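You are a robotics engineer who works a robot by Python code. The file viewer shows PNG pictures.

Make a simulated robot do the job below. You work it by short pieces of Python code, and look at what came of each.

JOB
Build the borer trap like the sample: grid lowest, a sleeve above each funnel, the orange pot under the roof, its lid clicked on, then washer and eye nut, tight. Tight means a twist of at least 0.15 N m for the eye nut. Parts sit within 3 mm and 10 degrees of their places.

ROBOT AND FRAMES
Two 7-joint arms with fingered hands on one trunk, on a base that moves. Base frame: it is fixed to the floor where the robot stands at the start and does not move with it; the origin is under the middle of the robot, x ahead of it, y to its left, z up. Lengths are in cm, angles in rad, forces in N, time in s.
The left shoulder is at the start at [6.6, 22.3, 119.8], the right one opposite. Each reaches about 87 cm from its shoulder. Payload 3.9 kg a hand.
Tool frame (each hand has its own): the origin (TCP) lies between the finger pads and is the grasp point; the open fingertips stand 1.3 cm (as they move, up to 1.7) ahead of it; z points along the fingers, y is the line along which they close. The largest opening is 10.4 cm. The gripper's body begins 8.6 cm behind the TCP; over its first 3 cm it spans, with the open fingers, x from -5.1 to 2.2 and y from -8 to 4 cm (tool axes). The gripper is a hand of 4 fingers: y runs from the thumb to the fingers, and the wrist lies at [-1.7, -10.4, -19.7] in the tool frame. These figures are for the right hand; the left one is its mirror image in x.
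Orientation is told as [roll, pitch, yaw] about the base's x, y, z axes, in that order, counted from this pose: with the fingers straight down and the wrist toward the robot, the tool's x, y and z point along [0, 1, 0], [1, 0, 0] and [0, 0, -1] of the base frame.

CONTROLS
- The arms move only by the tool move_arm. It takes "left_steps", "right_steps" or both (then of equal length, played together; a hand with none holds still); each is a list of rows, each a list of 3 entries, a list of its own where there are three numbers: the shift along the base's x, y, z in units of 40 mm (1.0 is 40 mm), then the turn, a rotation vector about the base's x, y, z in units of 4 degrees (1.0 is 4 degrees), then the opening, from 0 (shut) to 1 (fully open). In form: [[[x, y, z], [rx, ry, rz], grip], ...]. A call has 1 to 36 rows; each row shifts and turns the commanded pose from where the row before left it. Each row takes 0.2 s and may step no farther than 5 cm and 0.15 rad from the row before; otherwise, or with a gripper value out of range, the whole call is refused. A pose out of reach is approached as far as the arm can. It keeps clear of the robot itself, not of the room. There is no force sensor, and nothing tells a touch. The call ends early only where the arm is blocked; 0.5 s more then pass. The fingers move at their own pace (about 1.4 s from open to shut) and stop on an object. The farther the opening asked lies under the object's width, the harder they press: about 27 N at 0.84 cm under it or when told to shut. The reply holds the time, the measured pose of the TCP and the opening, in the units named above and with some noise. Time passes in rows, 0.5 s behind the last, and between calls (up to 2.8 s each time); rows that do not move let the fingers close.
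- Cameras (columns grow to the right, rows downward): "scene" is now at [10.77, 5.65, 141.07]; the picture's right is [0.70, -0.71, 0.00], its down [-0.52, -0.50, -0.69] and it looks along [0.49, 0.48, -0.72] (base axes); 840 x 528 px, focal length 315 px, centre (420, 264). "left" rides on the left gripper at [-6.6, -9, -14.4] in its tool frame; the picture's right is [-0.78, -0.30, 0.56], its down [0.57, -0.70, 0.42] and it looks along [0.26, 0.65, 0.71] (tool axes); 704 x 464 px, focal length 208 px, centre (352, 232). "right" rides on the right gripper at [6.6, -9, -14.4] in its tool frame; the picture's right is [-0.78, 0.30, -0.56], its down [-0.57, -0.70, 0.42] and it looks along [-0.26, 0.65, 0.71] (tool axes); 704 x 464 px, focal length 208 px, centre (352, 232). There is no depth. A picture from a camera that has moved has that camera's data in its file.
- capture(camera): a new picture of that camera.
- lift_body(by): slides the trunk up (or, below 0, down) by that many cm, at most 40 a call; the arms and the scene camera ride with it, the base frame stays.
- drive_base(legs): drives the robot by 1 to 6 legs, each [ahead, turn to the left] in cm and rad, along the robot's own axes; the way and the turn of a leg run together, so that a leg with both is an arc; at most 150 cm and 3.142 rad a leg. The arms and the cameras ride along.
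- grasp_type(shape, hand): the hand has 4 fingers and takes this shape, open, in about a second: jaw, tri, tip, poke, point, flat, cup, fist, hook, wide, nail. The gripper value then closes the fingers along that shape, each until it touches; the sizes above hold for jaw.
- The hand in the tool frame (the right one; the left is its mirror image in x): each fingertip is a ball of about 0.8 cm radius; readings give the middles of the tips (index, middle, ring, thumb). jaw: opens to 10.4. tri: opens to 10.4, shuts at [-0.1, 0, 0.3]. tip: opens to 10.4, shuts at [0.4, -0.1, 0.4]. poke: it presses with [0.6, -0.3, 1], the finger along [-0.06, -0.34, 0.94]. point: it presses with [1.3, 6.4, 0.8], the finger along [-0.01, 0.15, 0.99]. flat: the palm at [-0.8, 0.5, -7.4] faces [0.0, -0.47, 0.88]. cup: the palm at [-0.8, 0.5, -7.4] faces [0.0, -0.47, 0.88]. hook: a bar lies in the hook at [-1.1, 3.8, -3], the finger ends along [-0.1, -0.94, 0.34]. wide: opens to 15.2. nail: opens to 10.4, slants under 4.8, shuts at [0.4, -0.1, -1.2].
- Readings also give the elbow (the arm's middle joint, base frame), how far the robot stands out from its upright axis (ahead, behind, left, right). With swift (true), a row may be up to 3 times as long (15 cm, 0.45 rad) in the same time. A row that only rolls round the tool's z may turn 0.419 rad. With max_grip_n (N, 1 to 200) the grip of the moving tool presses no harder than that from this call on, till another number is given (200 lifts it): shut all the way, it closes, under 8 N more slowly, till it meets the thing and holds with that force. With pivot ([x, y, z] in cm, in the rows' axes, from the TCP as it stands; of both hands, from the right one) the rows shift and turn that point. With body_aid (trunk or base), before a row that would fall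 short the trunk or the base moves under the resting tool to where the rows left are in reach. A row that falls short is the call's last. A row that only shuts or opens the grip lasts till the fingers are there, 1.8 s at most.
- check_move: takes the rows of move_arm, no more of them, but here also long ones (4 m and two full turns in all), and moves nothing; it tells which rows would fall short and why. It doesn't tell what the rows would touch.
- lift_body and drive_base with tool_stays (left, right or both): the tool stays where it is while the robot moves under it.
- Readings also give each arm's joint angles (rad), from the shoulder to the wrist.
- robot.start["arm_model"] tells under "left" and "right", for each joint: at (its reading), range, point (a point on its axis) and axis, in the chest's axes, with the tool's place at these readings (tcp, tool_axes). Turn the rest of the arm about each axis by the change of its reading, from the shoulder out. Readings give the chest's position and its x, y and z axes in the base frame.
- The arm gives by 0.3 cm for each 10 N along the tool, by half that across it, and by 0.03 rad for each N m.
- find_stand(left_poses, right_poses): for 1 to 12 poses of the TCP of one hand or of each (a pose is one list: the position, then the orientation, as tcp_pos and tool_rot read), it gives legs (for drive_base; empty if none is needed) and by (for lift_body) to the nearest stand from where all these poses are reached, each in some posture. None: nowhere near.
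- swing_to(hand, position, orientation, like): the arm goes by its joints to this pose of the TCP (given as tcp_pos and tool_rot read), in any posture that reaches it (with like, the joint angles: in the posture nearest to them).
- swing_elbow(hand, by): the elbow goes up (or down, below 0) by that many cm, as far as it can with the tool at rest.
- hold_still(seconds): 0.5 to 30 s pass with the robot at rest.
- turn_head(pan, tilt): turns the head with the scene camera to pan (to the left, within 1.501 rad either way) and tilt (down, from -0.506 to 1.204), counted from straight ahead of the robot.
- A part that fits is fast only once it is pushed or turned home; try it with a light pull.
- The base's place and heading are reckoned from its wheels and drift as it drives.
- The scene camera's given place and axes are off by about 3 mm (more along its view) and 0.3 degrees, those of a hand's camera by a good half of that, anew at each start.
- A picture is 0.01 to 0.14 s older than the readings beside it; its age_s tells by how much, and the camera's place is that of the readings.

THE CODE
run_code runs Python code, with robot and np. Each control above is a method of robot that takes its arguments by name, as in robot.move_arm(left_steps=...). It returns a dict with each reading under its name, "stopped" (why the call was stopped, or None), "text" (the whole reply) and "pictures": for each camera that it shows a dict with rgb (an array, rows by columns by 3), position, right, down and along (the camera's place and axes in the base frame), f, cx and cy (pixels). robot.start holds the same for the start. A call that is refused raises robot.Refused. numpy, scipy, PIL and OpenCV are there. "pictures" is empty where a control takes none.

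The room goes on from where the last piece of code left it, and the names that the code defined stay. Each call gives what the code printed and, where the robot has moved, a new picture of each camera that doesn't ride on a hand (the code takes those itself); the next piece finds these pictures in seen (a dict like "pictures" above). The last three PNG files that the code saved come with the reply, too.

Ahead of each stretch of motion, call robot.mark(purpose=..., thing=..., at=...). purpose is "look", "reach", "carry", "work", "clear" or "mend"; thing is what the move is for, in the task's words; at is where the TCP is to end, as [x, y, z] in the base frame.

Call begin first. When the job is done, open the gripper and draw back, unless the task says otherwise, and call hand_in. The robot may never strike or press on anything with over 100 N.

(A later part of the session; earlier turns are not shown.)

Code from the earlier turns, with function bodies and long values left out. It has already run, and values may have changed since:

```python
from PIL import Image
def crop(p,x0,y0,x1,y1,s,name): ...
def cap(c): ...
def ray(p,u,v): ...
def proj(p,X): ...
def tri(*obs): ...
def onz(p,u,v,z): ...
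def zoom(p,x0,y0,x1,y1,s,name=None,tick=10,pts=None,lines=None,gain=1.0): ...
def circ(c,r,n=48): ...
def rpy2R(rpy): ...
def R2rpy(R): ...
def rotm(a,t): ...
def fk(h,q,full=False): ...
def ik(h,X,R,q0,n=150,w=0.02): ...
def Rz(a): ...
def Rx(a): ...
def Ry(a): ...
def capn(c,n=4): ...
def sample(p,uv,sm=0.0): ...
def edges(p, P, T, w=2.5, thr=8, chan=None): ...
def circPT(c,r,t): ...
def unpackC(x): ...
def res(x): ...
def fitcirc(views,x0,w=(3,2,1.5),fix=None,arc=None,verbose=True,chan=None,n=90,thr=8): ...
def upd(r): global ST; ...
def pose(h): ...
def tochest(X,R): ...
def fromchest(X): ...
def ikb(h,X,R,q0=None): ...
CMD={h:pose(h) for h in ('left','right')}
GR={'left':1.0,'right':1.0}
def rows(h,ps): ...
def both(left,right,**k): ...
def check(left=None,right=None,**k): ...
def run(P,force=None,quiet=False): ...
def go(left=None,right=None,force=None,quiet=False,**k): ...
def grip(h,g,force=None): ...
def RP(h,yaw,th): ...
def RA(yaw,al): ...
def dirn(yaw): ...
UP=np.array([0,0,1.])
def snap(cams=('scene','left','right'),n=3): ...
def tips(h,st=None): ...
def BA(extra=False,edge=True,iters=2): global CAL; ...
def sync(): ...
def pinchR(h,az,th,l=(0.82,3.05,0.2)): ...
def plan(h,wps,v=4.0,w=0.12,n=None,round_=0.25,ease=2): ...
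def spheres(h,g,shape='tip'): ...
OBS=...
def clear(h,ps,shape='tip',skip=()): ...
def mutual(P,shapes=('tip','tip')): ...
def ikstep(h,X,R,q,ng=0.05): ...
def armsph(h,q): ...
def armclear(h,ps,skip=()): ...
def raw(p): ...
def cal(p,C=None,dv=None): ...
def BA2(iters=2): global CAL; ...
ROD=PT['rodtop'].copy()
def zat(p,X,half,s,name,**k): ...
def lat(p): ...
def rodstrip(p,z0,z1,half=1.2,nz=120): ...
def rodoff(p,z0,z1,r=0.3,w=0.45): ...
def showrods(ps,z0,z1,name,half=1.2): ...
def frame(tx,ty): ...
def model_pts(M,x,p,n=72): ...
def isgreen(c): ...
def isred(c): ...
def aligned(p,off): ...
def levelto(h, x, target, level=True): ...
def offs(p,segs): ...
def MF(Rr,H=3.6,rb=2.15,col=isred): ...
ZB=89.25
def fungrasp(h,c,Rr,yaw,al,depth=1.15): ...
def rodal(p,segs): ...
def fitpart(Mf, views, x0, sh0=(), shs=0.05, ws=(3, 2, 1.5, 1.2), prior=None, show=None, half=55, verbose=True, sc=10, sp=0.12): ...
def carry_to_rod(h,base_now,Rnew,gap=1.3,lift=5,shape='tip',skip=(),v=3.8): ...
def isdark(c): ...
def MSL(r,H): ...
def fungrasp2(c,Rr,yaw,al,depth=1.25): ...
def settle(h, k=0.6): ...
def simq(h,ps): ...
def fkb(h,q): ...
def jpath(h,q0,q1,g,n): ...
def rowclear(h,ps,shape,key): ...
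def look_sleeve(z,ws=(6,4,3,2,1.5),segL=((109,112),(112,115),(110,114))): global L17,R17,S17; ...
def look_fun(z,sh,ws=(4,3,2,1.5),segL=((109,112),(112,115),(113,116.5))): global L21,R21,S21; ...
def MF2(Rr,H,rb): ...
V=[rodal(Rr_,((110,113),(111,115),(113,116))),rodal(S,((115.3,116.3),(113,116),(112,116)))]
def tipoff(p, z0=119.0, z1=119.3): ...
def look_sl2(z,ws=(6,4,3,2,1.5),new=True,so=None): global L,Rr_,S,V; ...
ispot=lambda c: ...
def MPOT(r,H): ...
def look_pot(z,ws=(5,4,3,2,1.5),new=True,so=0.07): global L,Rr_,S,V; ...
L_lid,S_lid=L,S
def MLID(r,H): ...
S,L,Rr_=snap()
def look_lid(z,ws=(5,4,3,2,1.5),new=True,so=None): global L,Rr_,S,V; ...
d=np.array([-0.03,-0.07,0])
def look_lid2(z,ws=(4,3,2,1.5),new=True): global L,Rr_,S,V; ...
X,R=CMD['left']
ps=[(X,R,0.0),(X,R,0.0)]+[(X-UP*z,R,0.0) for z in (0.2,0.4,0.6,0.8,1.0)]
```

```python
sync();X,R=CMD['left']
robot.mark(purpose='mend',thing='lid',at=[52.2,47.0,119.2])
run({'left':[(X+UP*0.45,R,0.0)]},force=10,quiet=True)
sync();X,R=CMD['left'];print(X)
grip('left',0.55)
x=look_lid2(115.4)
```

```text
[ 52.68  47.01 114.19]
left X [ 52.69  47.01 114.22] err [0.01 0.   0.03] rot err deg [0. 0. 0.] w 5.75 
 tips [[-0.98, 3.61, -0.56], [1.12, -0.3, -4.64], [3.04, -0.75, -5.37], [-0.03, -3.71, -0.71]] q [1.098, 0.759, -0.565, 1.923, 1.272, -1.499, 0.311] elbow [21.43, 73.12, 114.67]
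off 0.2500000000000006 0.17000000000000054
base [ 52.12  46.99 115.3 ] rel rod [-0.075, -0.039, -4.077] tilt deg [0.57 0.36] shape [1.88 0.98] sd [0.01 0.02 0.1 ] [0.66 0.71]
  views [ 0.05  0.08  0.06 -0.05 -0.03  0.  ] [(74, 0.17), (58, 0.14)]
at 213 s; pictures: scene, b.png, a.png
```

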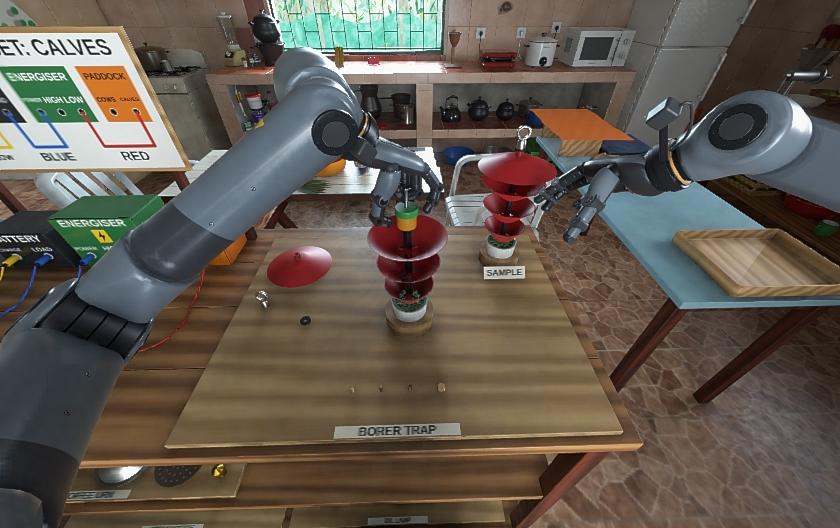

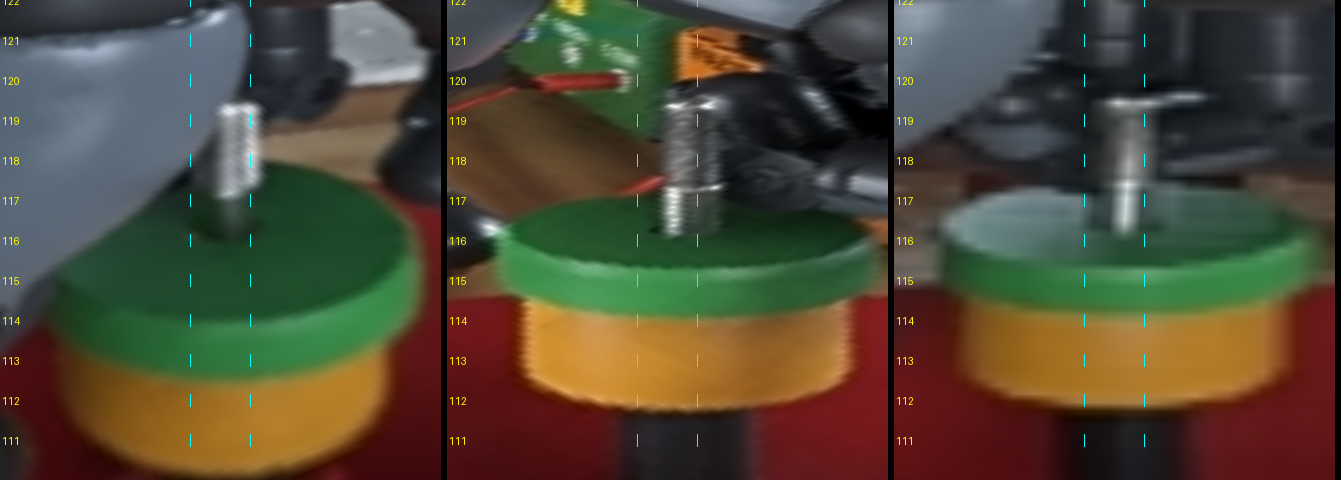

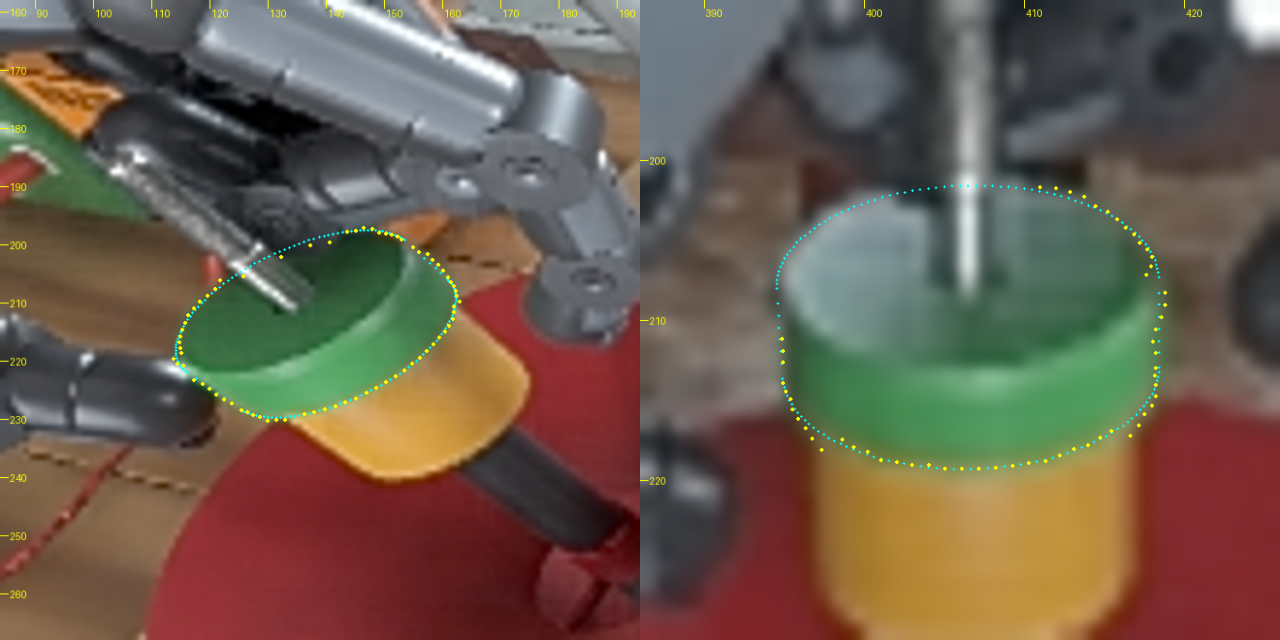

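```python
R_loose,S_loose=Rr_,S
sync();X,R=CMD['left']
rt=np.array([*ROD[:2],0])+np.array([0.05,0.05,0])
# where the rod stands in the tool frame now, from the left camera's view of the hole
hole=onz(L,*proj(L,[*ROD[:2],116.28]),116.28);print(R.T@(np.array([*ROD[:2],X[2]])-X))
go(left=[(X+UP*4.6,R,None)],v=2)
upd(robot.grasp_type(shape='tri',hand='left'));GR['left']=1.0
sync();X,R=CMD['left']
Xn=np.array([X[0],X[1],118.7])+R@np.array([-0.55,-0.22,0])*[1,1,0]
go(left=[(Xn,R,0.09)],n=8,force=10)
S,L,Rr_=snap()
print(tips('left'))
showrods([L,Rr_,S],112,124,'b.png',half=2.5)
zat(L,ROD-UP*1.5,50,9,'c.png',pts=[ROD]+list(tips('left')))
```

```text
[-0.27 -0.42 -0.  ]
left X [ 52.62  47.19 118.83] err [-0.07  0.18  0.01] rot err deg [0. 0. 0.] w 5.75 
 tips [[-0.98, 3.61, -0.56], [1.14, -0.39, -4.55], [3.04, -0.75, -5.37], [-0.03, -3.71, -0.71]] q [1.197, 0.75, -0.527, 1.866, 1.335, -1.569, 0.316] elbow [22.68, 72.36, 117.26]
left X [ 52.2   46.86 118.77] err [0.11 0.03 0.07] rot err deg [0. 0. 0.] w 0.8 
 tips [[-0.81, 1.2, 0.38], [1.07, 1.33, 0.4], [3.04, -0.75, -5.37], [0.05, -1.42, 0.28]] q [1.19, 0.752, -0.525, 1.887, 1.333, -1.571, 0.332] elbow [22.5, 72.75, 117.27]
[[ 52.73  45.5  118.42]
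 [ 53.9   46.97 118.37]
 [ 53.31  49.92 124.07]
 [ 51.06  47.7  118.47]]
at 219 s; pictures: scene, b.png, c.png
```

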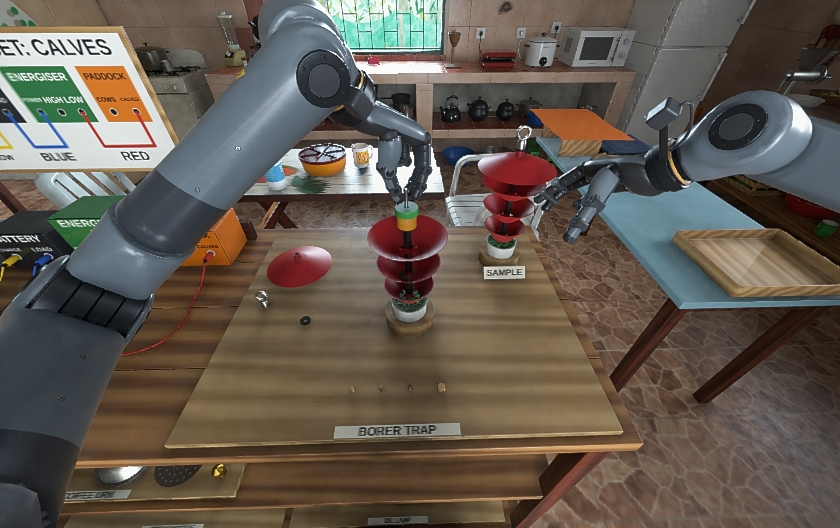

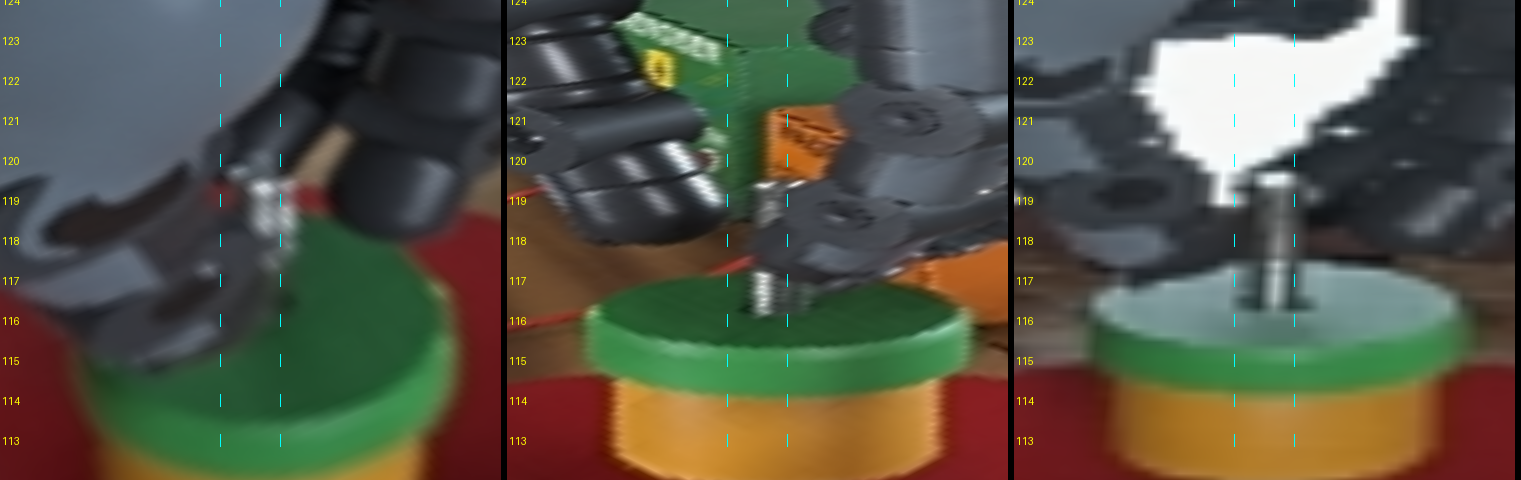

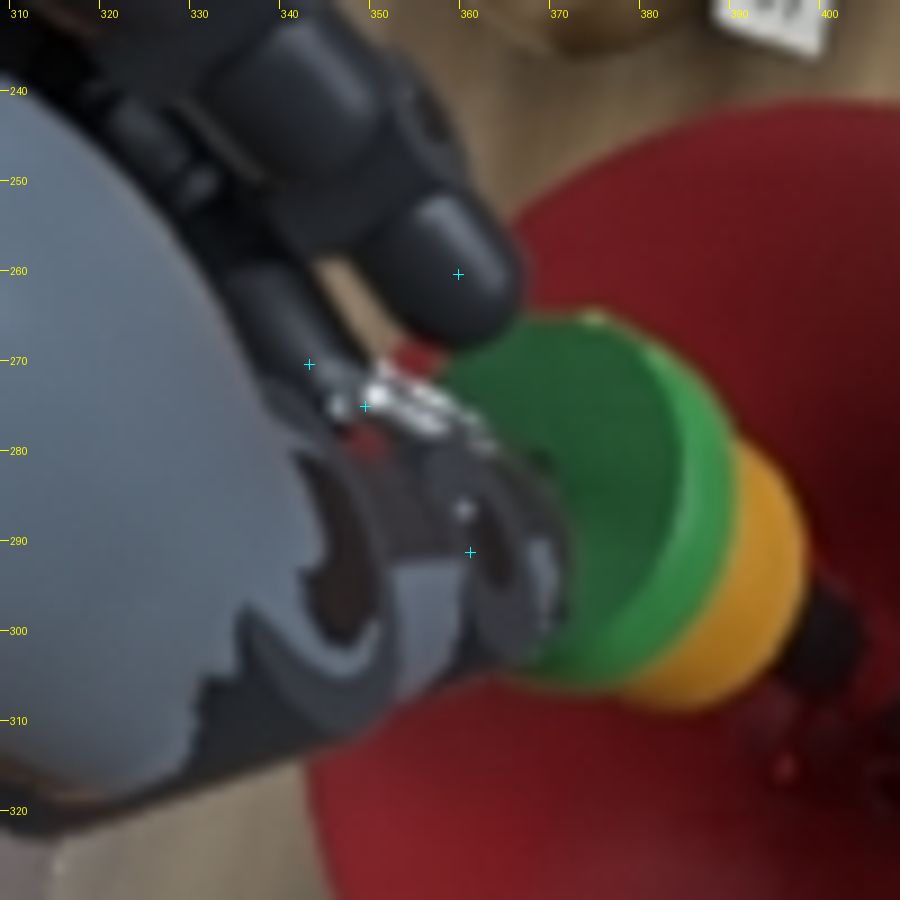

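```python
sync();X,R=CMD['left']
d=np.array([-0.15,0.1,0])
robot.mark(purpose='work',thing='lid',at=(X+d-UP*2.3).tolist())
ps=[(X+d-UP*z,R,0.09) for z in (0.5,1.0,1.3,1.55,1.8,2.05,2.3)]
run({'left':ps},force=30)
print(tips('left'))
x=look_lid2(115.1)
zat(L,ROD-UP*3,50,9,'c.png',pts=[ROD]+list(tips('left')))
```

```text
left X [ 52.02  46.88 117.17] err [-0.03 -0.08  0.7 ] rot err deg [-0.33 -0.68  0.06] w 1.11 
 tips [[-0.86, 1.24, 0.32], [1.04, 1.07, 0.38], [3.04, -0.75, -5.37], [0.05, -1.35, 0.34]] q [1.141, 0.759, -0.534, 1.923, 1.304, -1.538, 0.33] elbow [22.01, 72.96, 116.06]
[[ 52.55  45.46 116.9 ]
 [ 53.5   47.11 116.8 ]
 [ 53.06  49.97 122.46]
 [ 50.94  47.68 116.79]]
off -0.43 0.010000000000000397
base [ 52.57  47.17 114.97] rel rod [0.38, 0.139, -4.409] tilt deg [0.08 2.8 ] shape [1.89 0.97] sd [0.02 0.03 0.1 ] [0.81 1.03]
  views [-0.06  0.02  0.07  0.06  0.05  0.04] [(62, 0.18), (44, 0.21)]
at 222 s; pictures: scene, b.png, a.png, c.png
```

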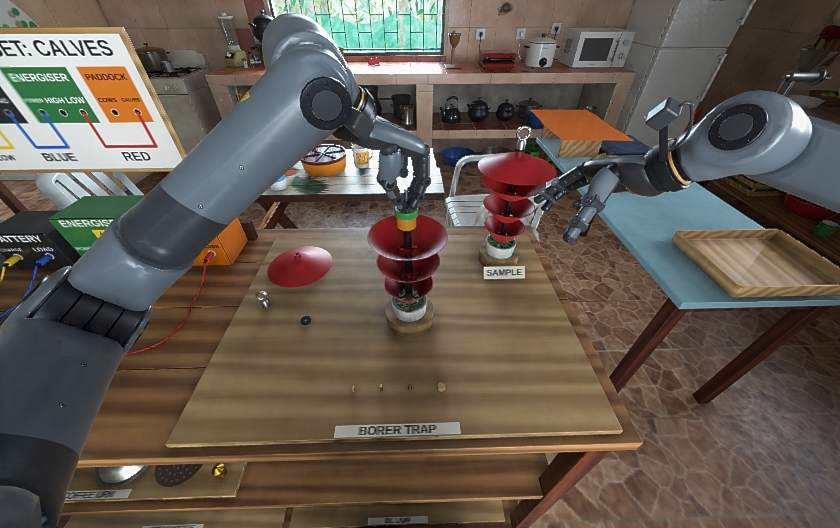

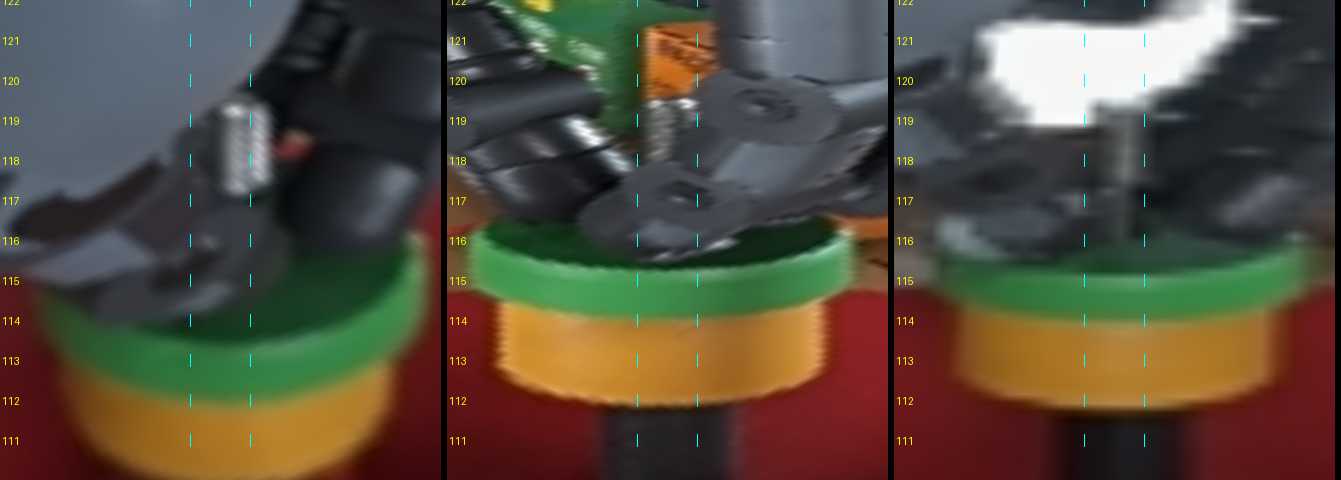

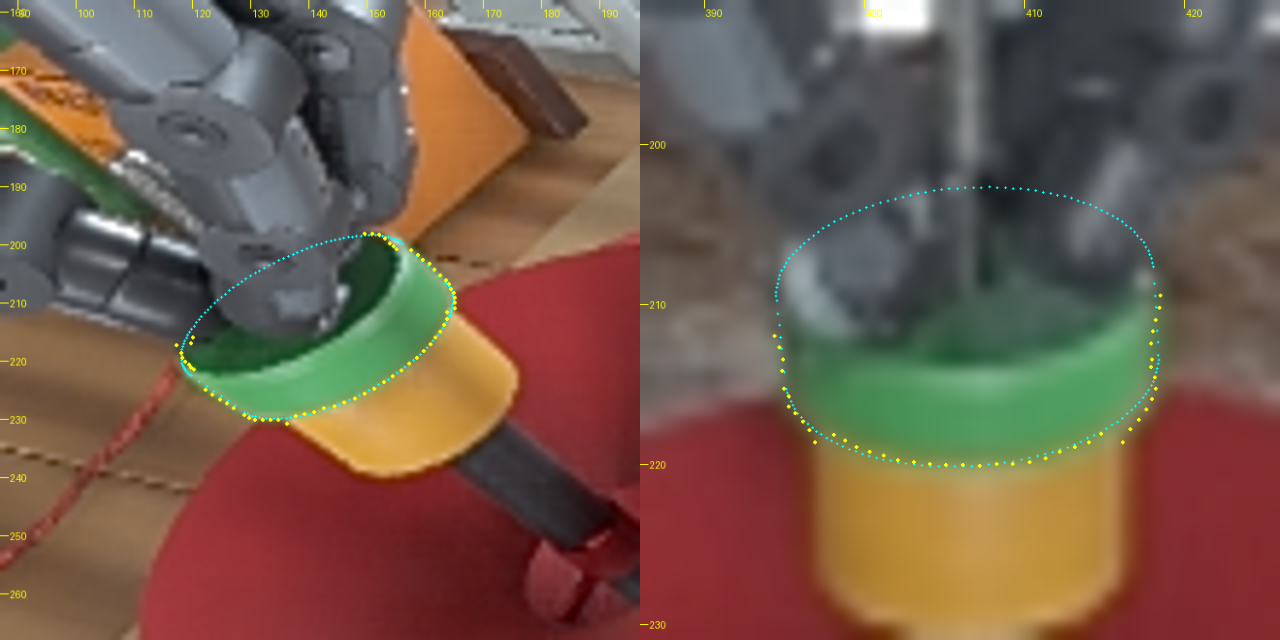

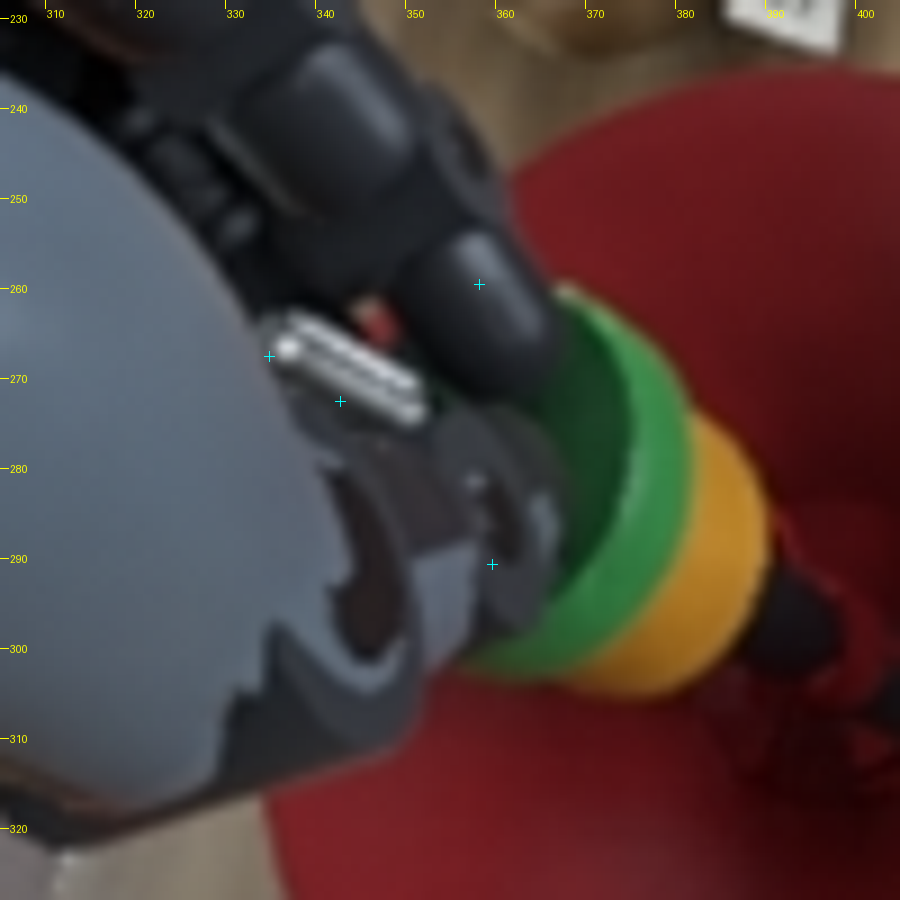

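```python
X,R=CMD['left']   # commanded pose, 0.7 under the reading
robot.mark(purpose='work',thing='lid',at=[X[0],X[1],116.4])
Xu=np.array([X[0],X[1],117.8])
run({'left':[(X+UP*0.7,R,0.09),(Xu,R,0.09)]},quiet=True)
grip('left',0.5,8)
x=look_lid2(115.1);R_cl,S_cl=Rr_,S
Xg=np.array([X[0]+0.2,X[1]-0.08,115.88])
go(left=[(Xg,R,None)],v=1.0,ease=1)
grip('left',0.0,8)
print(tips('left'))
S,L,Rr_=snap();a=[Rr_,S]
go(left=[(Xg+UP*0.55,R,None)],n=3)
S,L,Rr_=snap()
showrods([R_loose,R_cl,a[0],Rr_],110,120,'b.png',half=2.2)
showrods([S_loose,S_cl,a[1],S],110,120,'a.png',half=2.2)
zat(L,ROD-UP*3,50,9,'c.png',pts=[ROD]+list(tips('left')))
```

```text
left X [ 52.09  47.   117.76] err [ 0.04  0.04 -0.04] rot err deg [-0.03 -0.05  0.  ] w 5.03 
 tips [[-0.99, 3.39, 0.39], [1.15, 3.35, 0.41], [2.95, -0.75, -5.38], [0.06, -3.48, 0.25]] q [1.162, 0.764, -0.541, 1.909, 1.323, -1.545, 0.332] elbow [22.19, 73.16, 116.99]
off 0.09000000000000047 0.16000000000000053
base [ 52.08  47.11 115.16] rel rod [-0.113, 0.077, -4.22] tilt deg [0.33 0.22] shape [1.89 0.98] sd [0.01 0.03 0.1 ] [0.65 0.71]
  views [ 0.07  0.11  0.1  -0.07 -0.04 -0.01] [(64, 0.13), (46, 0.14)]
left X [ 52.25  46.88 115.89] err [-0.    0.    0.01] rot err deg [-0.03 -0.05  0.  ] w 5.04 
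 tips [[-0.99, 3.39, 0.39], [1.15, 3.35, 0.41], [2.95, -0.75, -5.38], [0.06, -3.48, 0.25]] q [1.124, 0.766, -0.559, 1.927, 1.295, -1.515, 0.326] elbow [21.77, 73.19, 115.65]
left X [ 52.27  46.86 115.92] err [ 0.02 -0.02  0.04] rot err deg [-0.03 -0.05  0.  ] w 3.09 
 tips [[-0.85, 2.36, 0.42], [1.14, 2.23, 0.43], [3.02, -0.75, -5.48], [-0.01, -2.49, 0.38]] q [1.124, 0.766, -0.559, 1.927, 1.297, -1.517, 0.326] elbow [21.56, 73.04, 115.82]
[[ 53.73  44.81 115.55]
 [ 54.75  46.52 115.5 ]
 [ 53.36  49.91 121.33]
 [ 50.22  48.26 115.5 ]]
left X [ 52.32  46.89 116.37] err [ 0.07  0.01 -0.06] rot err deg [-0.1  -0.14 -0.  ] w 3.09 
 tips [[-0.85, 2.36, 0.42], [1.14, 2.23, 0.43], [2.93, -0.37, -6.33], [-0.01, -2.49, 0.38]] q [1.138, 0.763, -0.555, 1.918, 1.304, -1.524, 0.326] elbow [21.99, 73.09, 116.32]
at 228 s; pictures: scene, b.png, a.png, c.png
```

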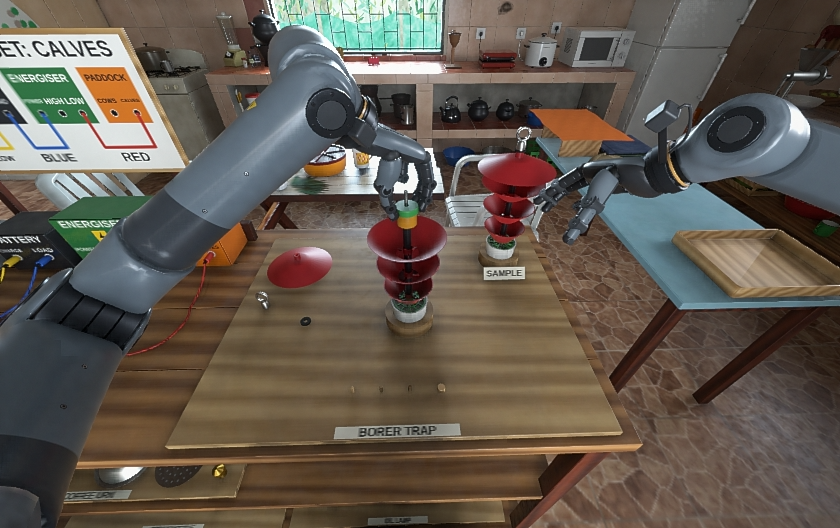

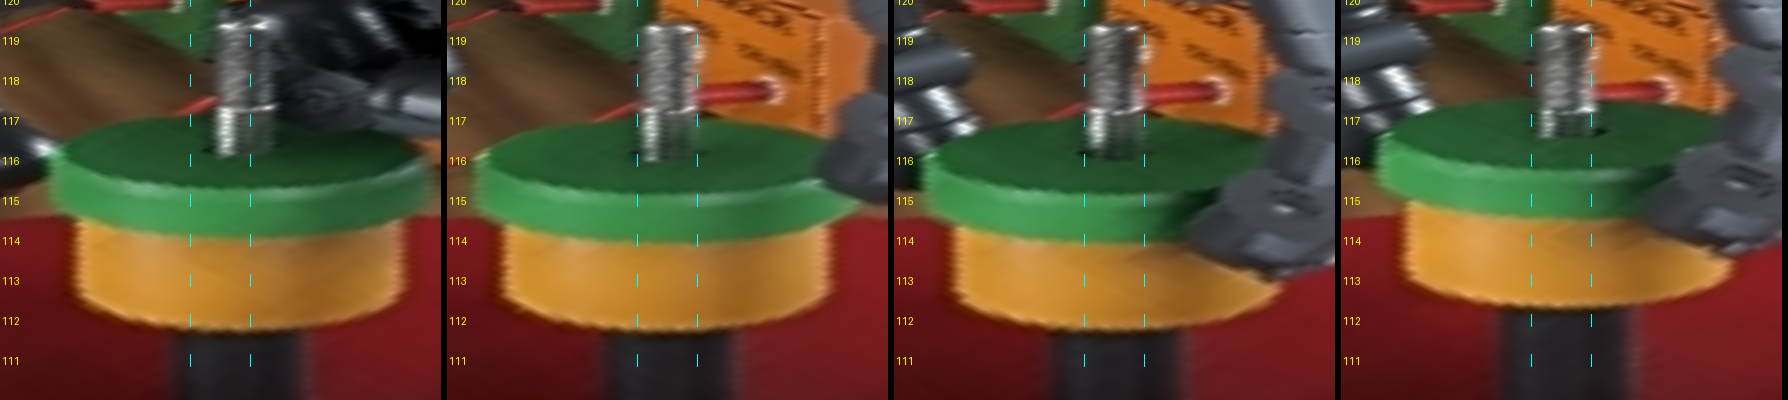

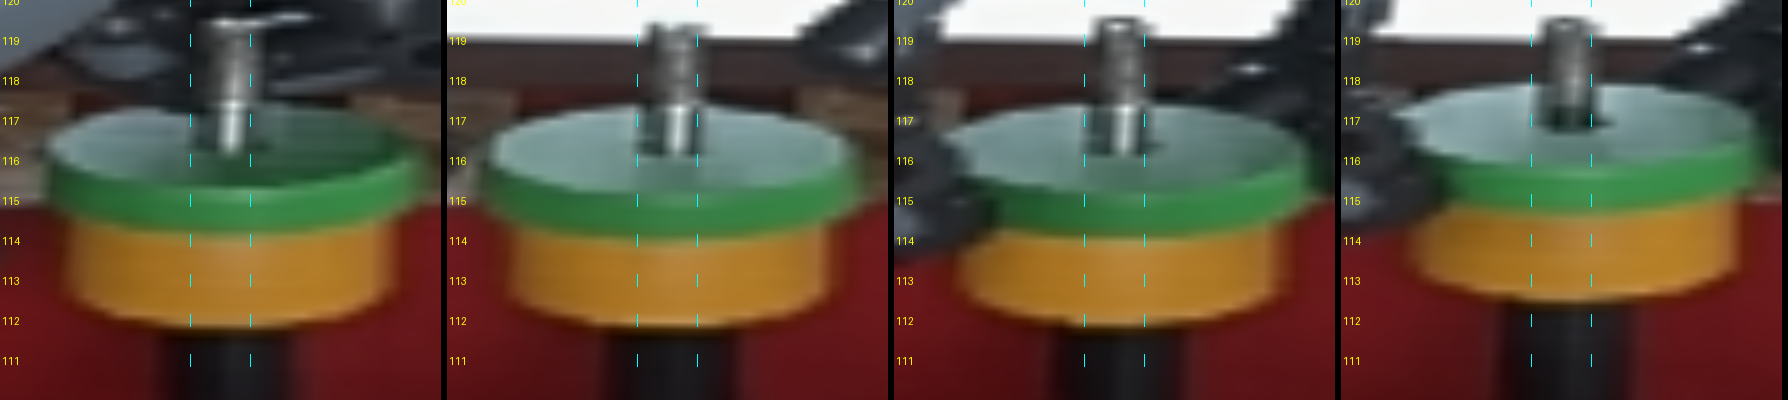

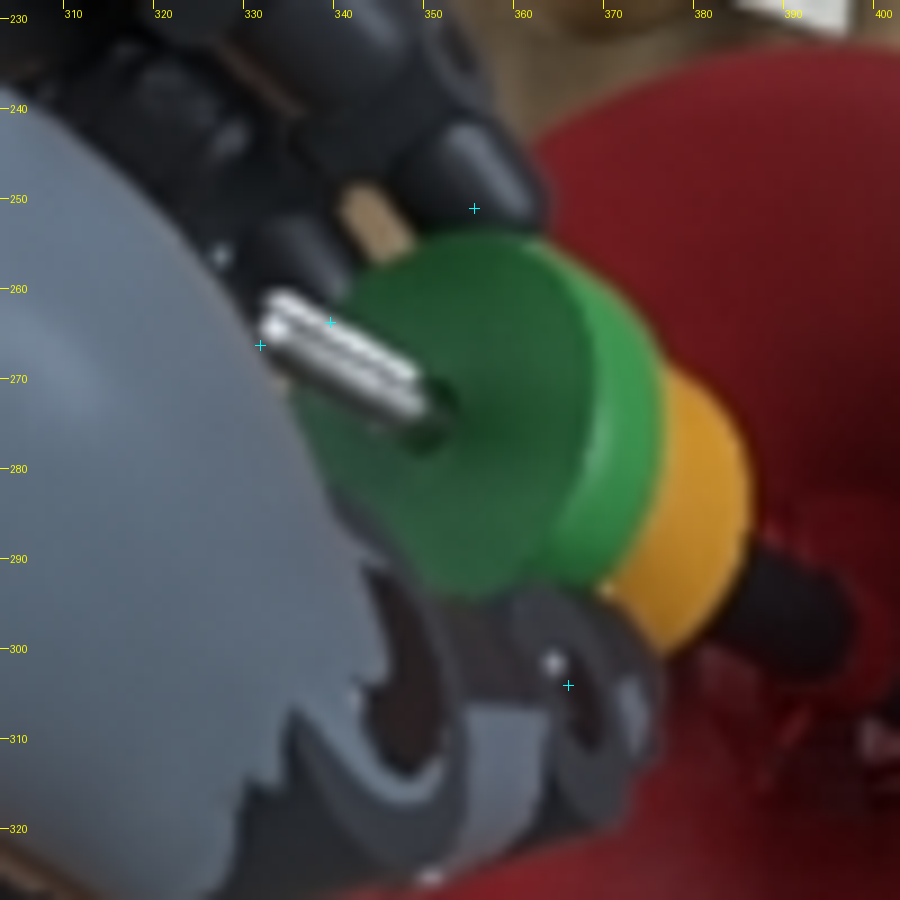

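```python
X,R=CMD['left']
go(left=[(X-UP*0.55,R,None)],n=2,quiet=True)
robot.mark(purpose='clear',thing='lid',at=(X+UP*3).tolist())
grip('left',0.47)
OBS['pot']=(ROD[0],ROD[1],1.9,112.8,116.2)
hub=np.array([60.97,78.98,92.7])
print(onz(L_lid,258.6,420.5,92.7))
Rro=RA(-40,1.0)
sync();X,R=CMD['left']
wl=[(X+UP*3.6,R,None),(np.array([55.5,54,118.5]),R,None),(np.array([60,73,107]),Rro,0.27),(hub+UP*3.6,Rro,None)]
P=plan('left',wl,v=4)
clear('left',P,'tri');rowclear('left',P,'tri','rod');armclear('left',P)
robot.mark(purpose='reach',thing='roof',at=hub.tolist())
run({'left':P})
S,L,Rr_=snap()
zat(L,hub,50,9,'a.png',pts=[hub]+list(tips('left')))
showrods([Rr_,S],108,122,'b.png',half=2.5)
Image.fromarray(L['rgb']).resize((1408,928),Image.BICUBIC).save('c.png')
```

```text
left X [ 52.42  46.8  116.02] err [ 0.17 -0.08  0.14] rot err deg [-0.03 -0.05  0.  ] w 4.82 
 tips [[-1.03, 3.22, 0.41], [1.15, 3.2, 0.41], [2.96, -0.68, -5.46], [0.03, -3.34, 0.28]] q [1.127, 0.764, -0.559, 1.925, 1.297, -1.517, 0.328] elbow [21.7, 72.77, 115.82]
[61.22 79.27 92.7 ]
left clearance {'pot': (0.4, 0.0, 7.0), 'rod': (1.7, 0.0, 7.0), 'roof': (2.2, 13.0, 0.0), 'sl3': (3.9, 0.0, 7.0), 'roof2': (4.5, 13.0, 0.0), 'f3': (5.1, 0.0, 19.0), 'board': (5.8, 13.0, 0.0)}
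rod [ 1.7  1.9  3.2  6.1  8.8 11.8 14.8 18.  19.9 22.  23.8 25.6 26.8 27.4]
left arm clearance {} q [ 0.95  0.84 -0.56  1.09  1.39 -1.16 -0.5 ] margin 0.45 elbow [ 18.1   75.33 112.7 ]
left X [60.7  78.88 96.12] err [-0.27 -0.1  -0.18] rot err deg [-0.15  0.22 -0.17] w 3.0 
 tips [[-0.98, 2.16, 0.45], [1.11, 2.22, 0.36], [3.02, -0.71, -5.31], [0.04, -2.27, 0.3]] q [0.927, 0.803, -0.475, 1.086, 1.326, -1.204, -0.517] elbow [18.33, 74.59, 111.95]
at 234 s; pictures: scene, a.png, b.png, c.png
```

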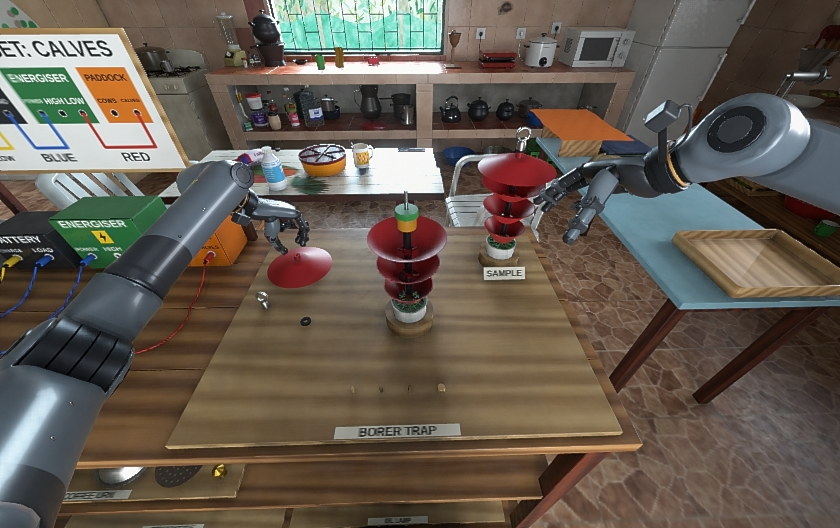

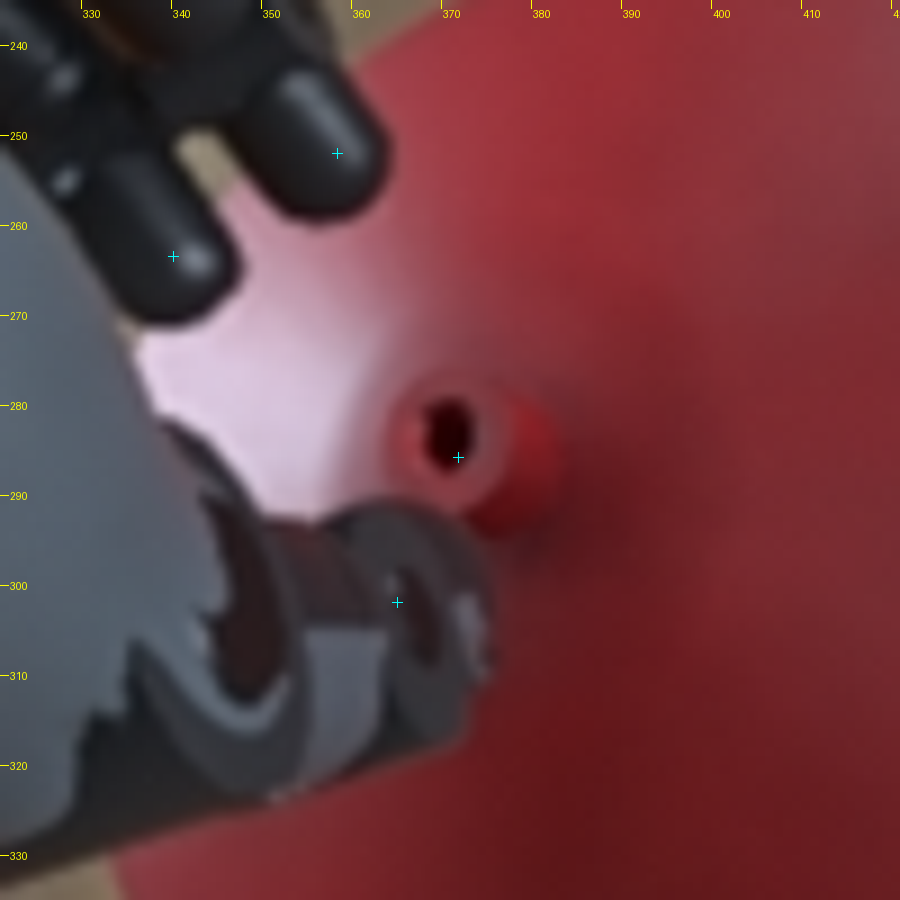

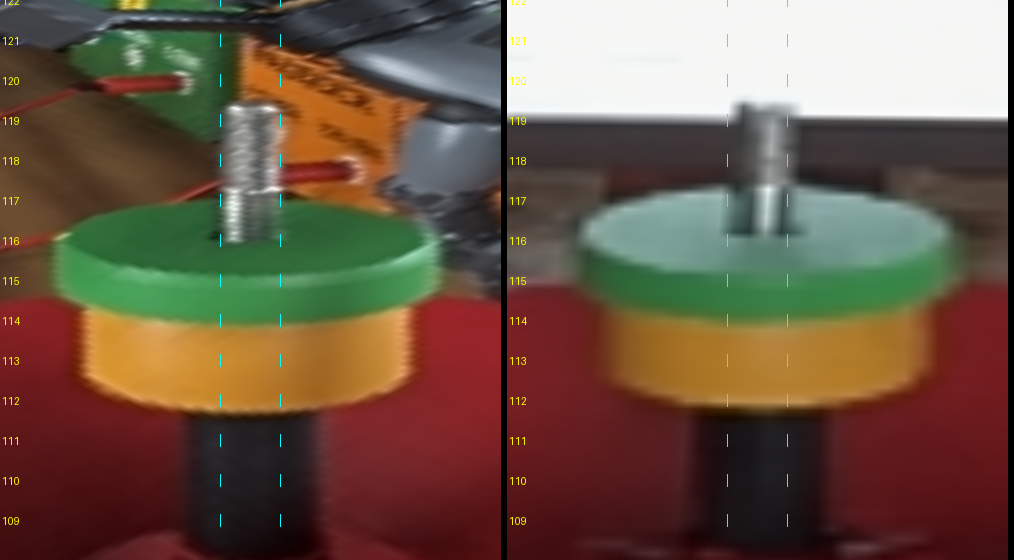

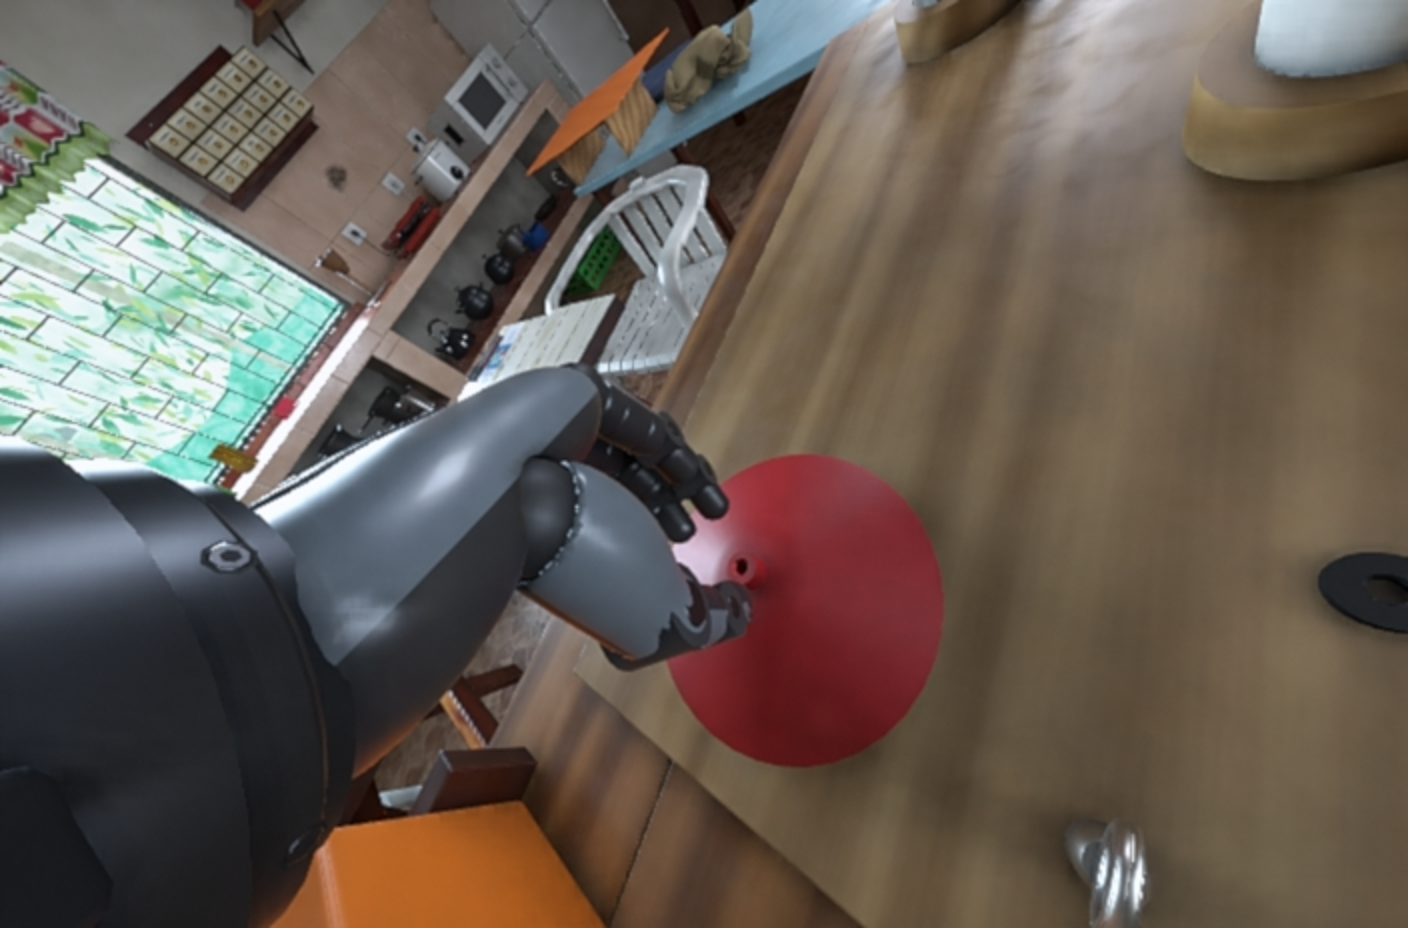

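```python
L_roof,S_roof=L,S
print(tri((L,370.2,283.8),(L_lid,258.3,420.5)))
c=fitcirc([L,S],[61.1,79.1,ZB+0.15,7.95],w=(4,3,2,1.5))
c=fitcirc([L],[61.1,79.1,ZB+0.15,7.95],w=(4,3,2,1.5),fix=[2])
hub=onz(L,370.2,283.8,92.8);print(hub)
h2=onz(L_lid,258.3,420.5,92.8);print(h2)
zat(L,hub,25,18,'a.png',lines=[circ(hub,0.7),circ(hub-UP*1.1,0.7)],gain=1.5)
zat(L_lid,h2,25,18,'b.png',lines=[circ(h2,0.7),circ(h2-UP*1.1,0.7)],gain=1.5)
zoom(L,520,395,600,464,12,'c.png',gain=1.3)
```

```text
(array([60.93, 78.89, 93.12]), [array([0.3, 0.4]), array([-0.3, -0.4])])
[61.1  78.88 89.16  7.99] n 160 mad 0.14
[60.99 78.86 89.4   7.91] n 72 mad 0.12
[61.19 78.93 92.8 ]
[61.16 79.2  92.8 ]
at 234 s; pictures: a.png, b.png, c.png
```

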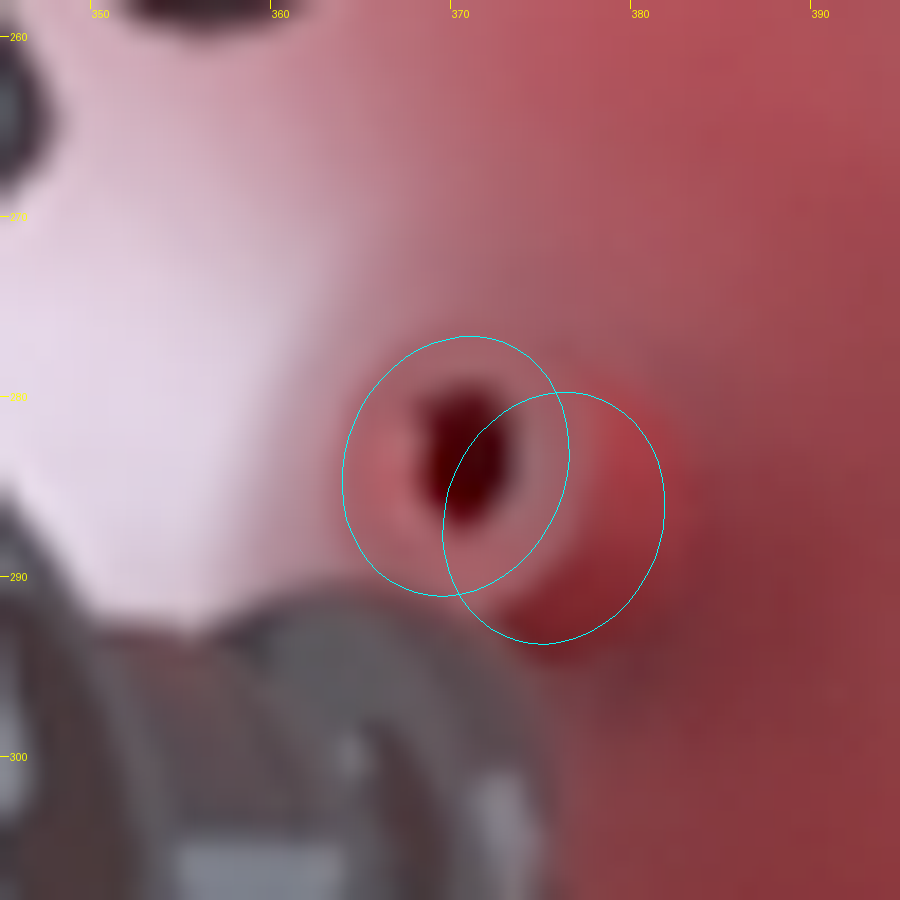

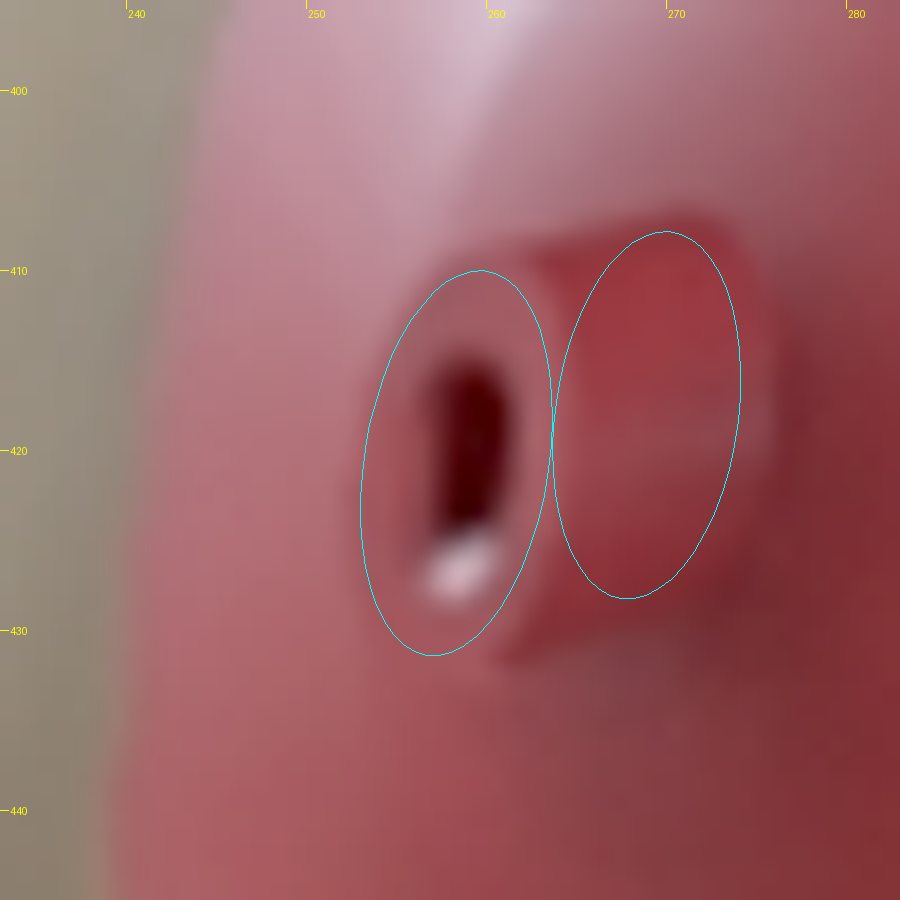

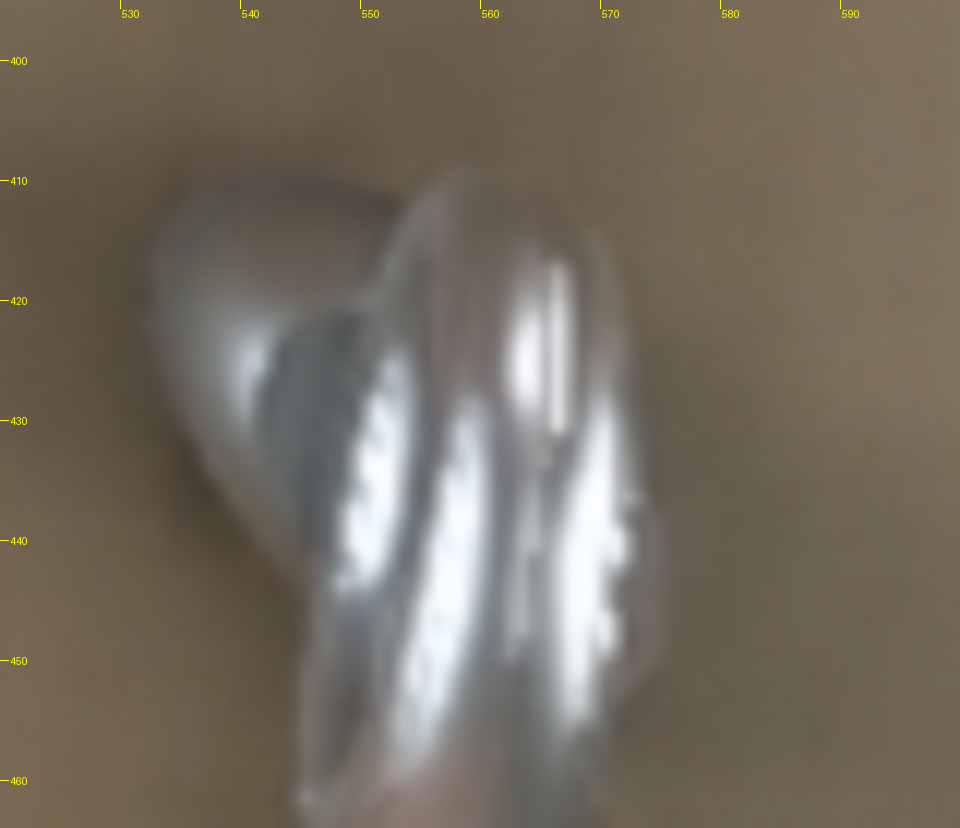

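```python
hub=onz(L,370.2,283.8,93.05);print(hub)
sync();X,R=CMD['left']
Xg=np.array([hub[0],hub[1],92.5])-R@np.array([0.12,-0.15,0.37])
go(left=[(Xg,R,None)],v=1.2)
print(tips('left'))
S,L,Rr_=snap()
zat(L,hub,40,11,'a.png',pts=[hub]+list(tips('left')),gain=1.4)
zat(S,hub,25,18,'b.png',pts=[hub]+list(tips('left')),gain=1.4)
X,R=pose('left');print(R.T@(onz(L,*proj(L,hub),93.05)-X))
```

```text
[61.03 78.9  93.05]
left X [61.25 78.77 93.02] err [0.14 0.04 0.15] rot err deg [0. 0. 0.] w 3.0 
 tips [[-0.98, 2.16, 0.45], [1.11, 2.22, 0.36], [3.02, -0.71, -5.31], [0.04, -2.27, 0.3]] q [0.915, 0.761, -0.489, 1.021, 1.316, -1.155, -0.56] elbow [18.86, 74.26, 110.99]
[[62.8  76.97 92.61]
 [63.74 78.84 92.69]
 [61.82 81.86 98.31]
 [59.21 79.76 92.69]]
[ 0.02 -0.25 -0.03]
at 235 s; pictures: scene, a.png, b.png
```

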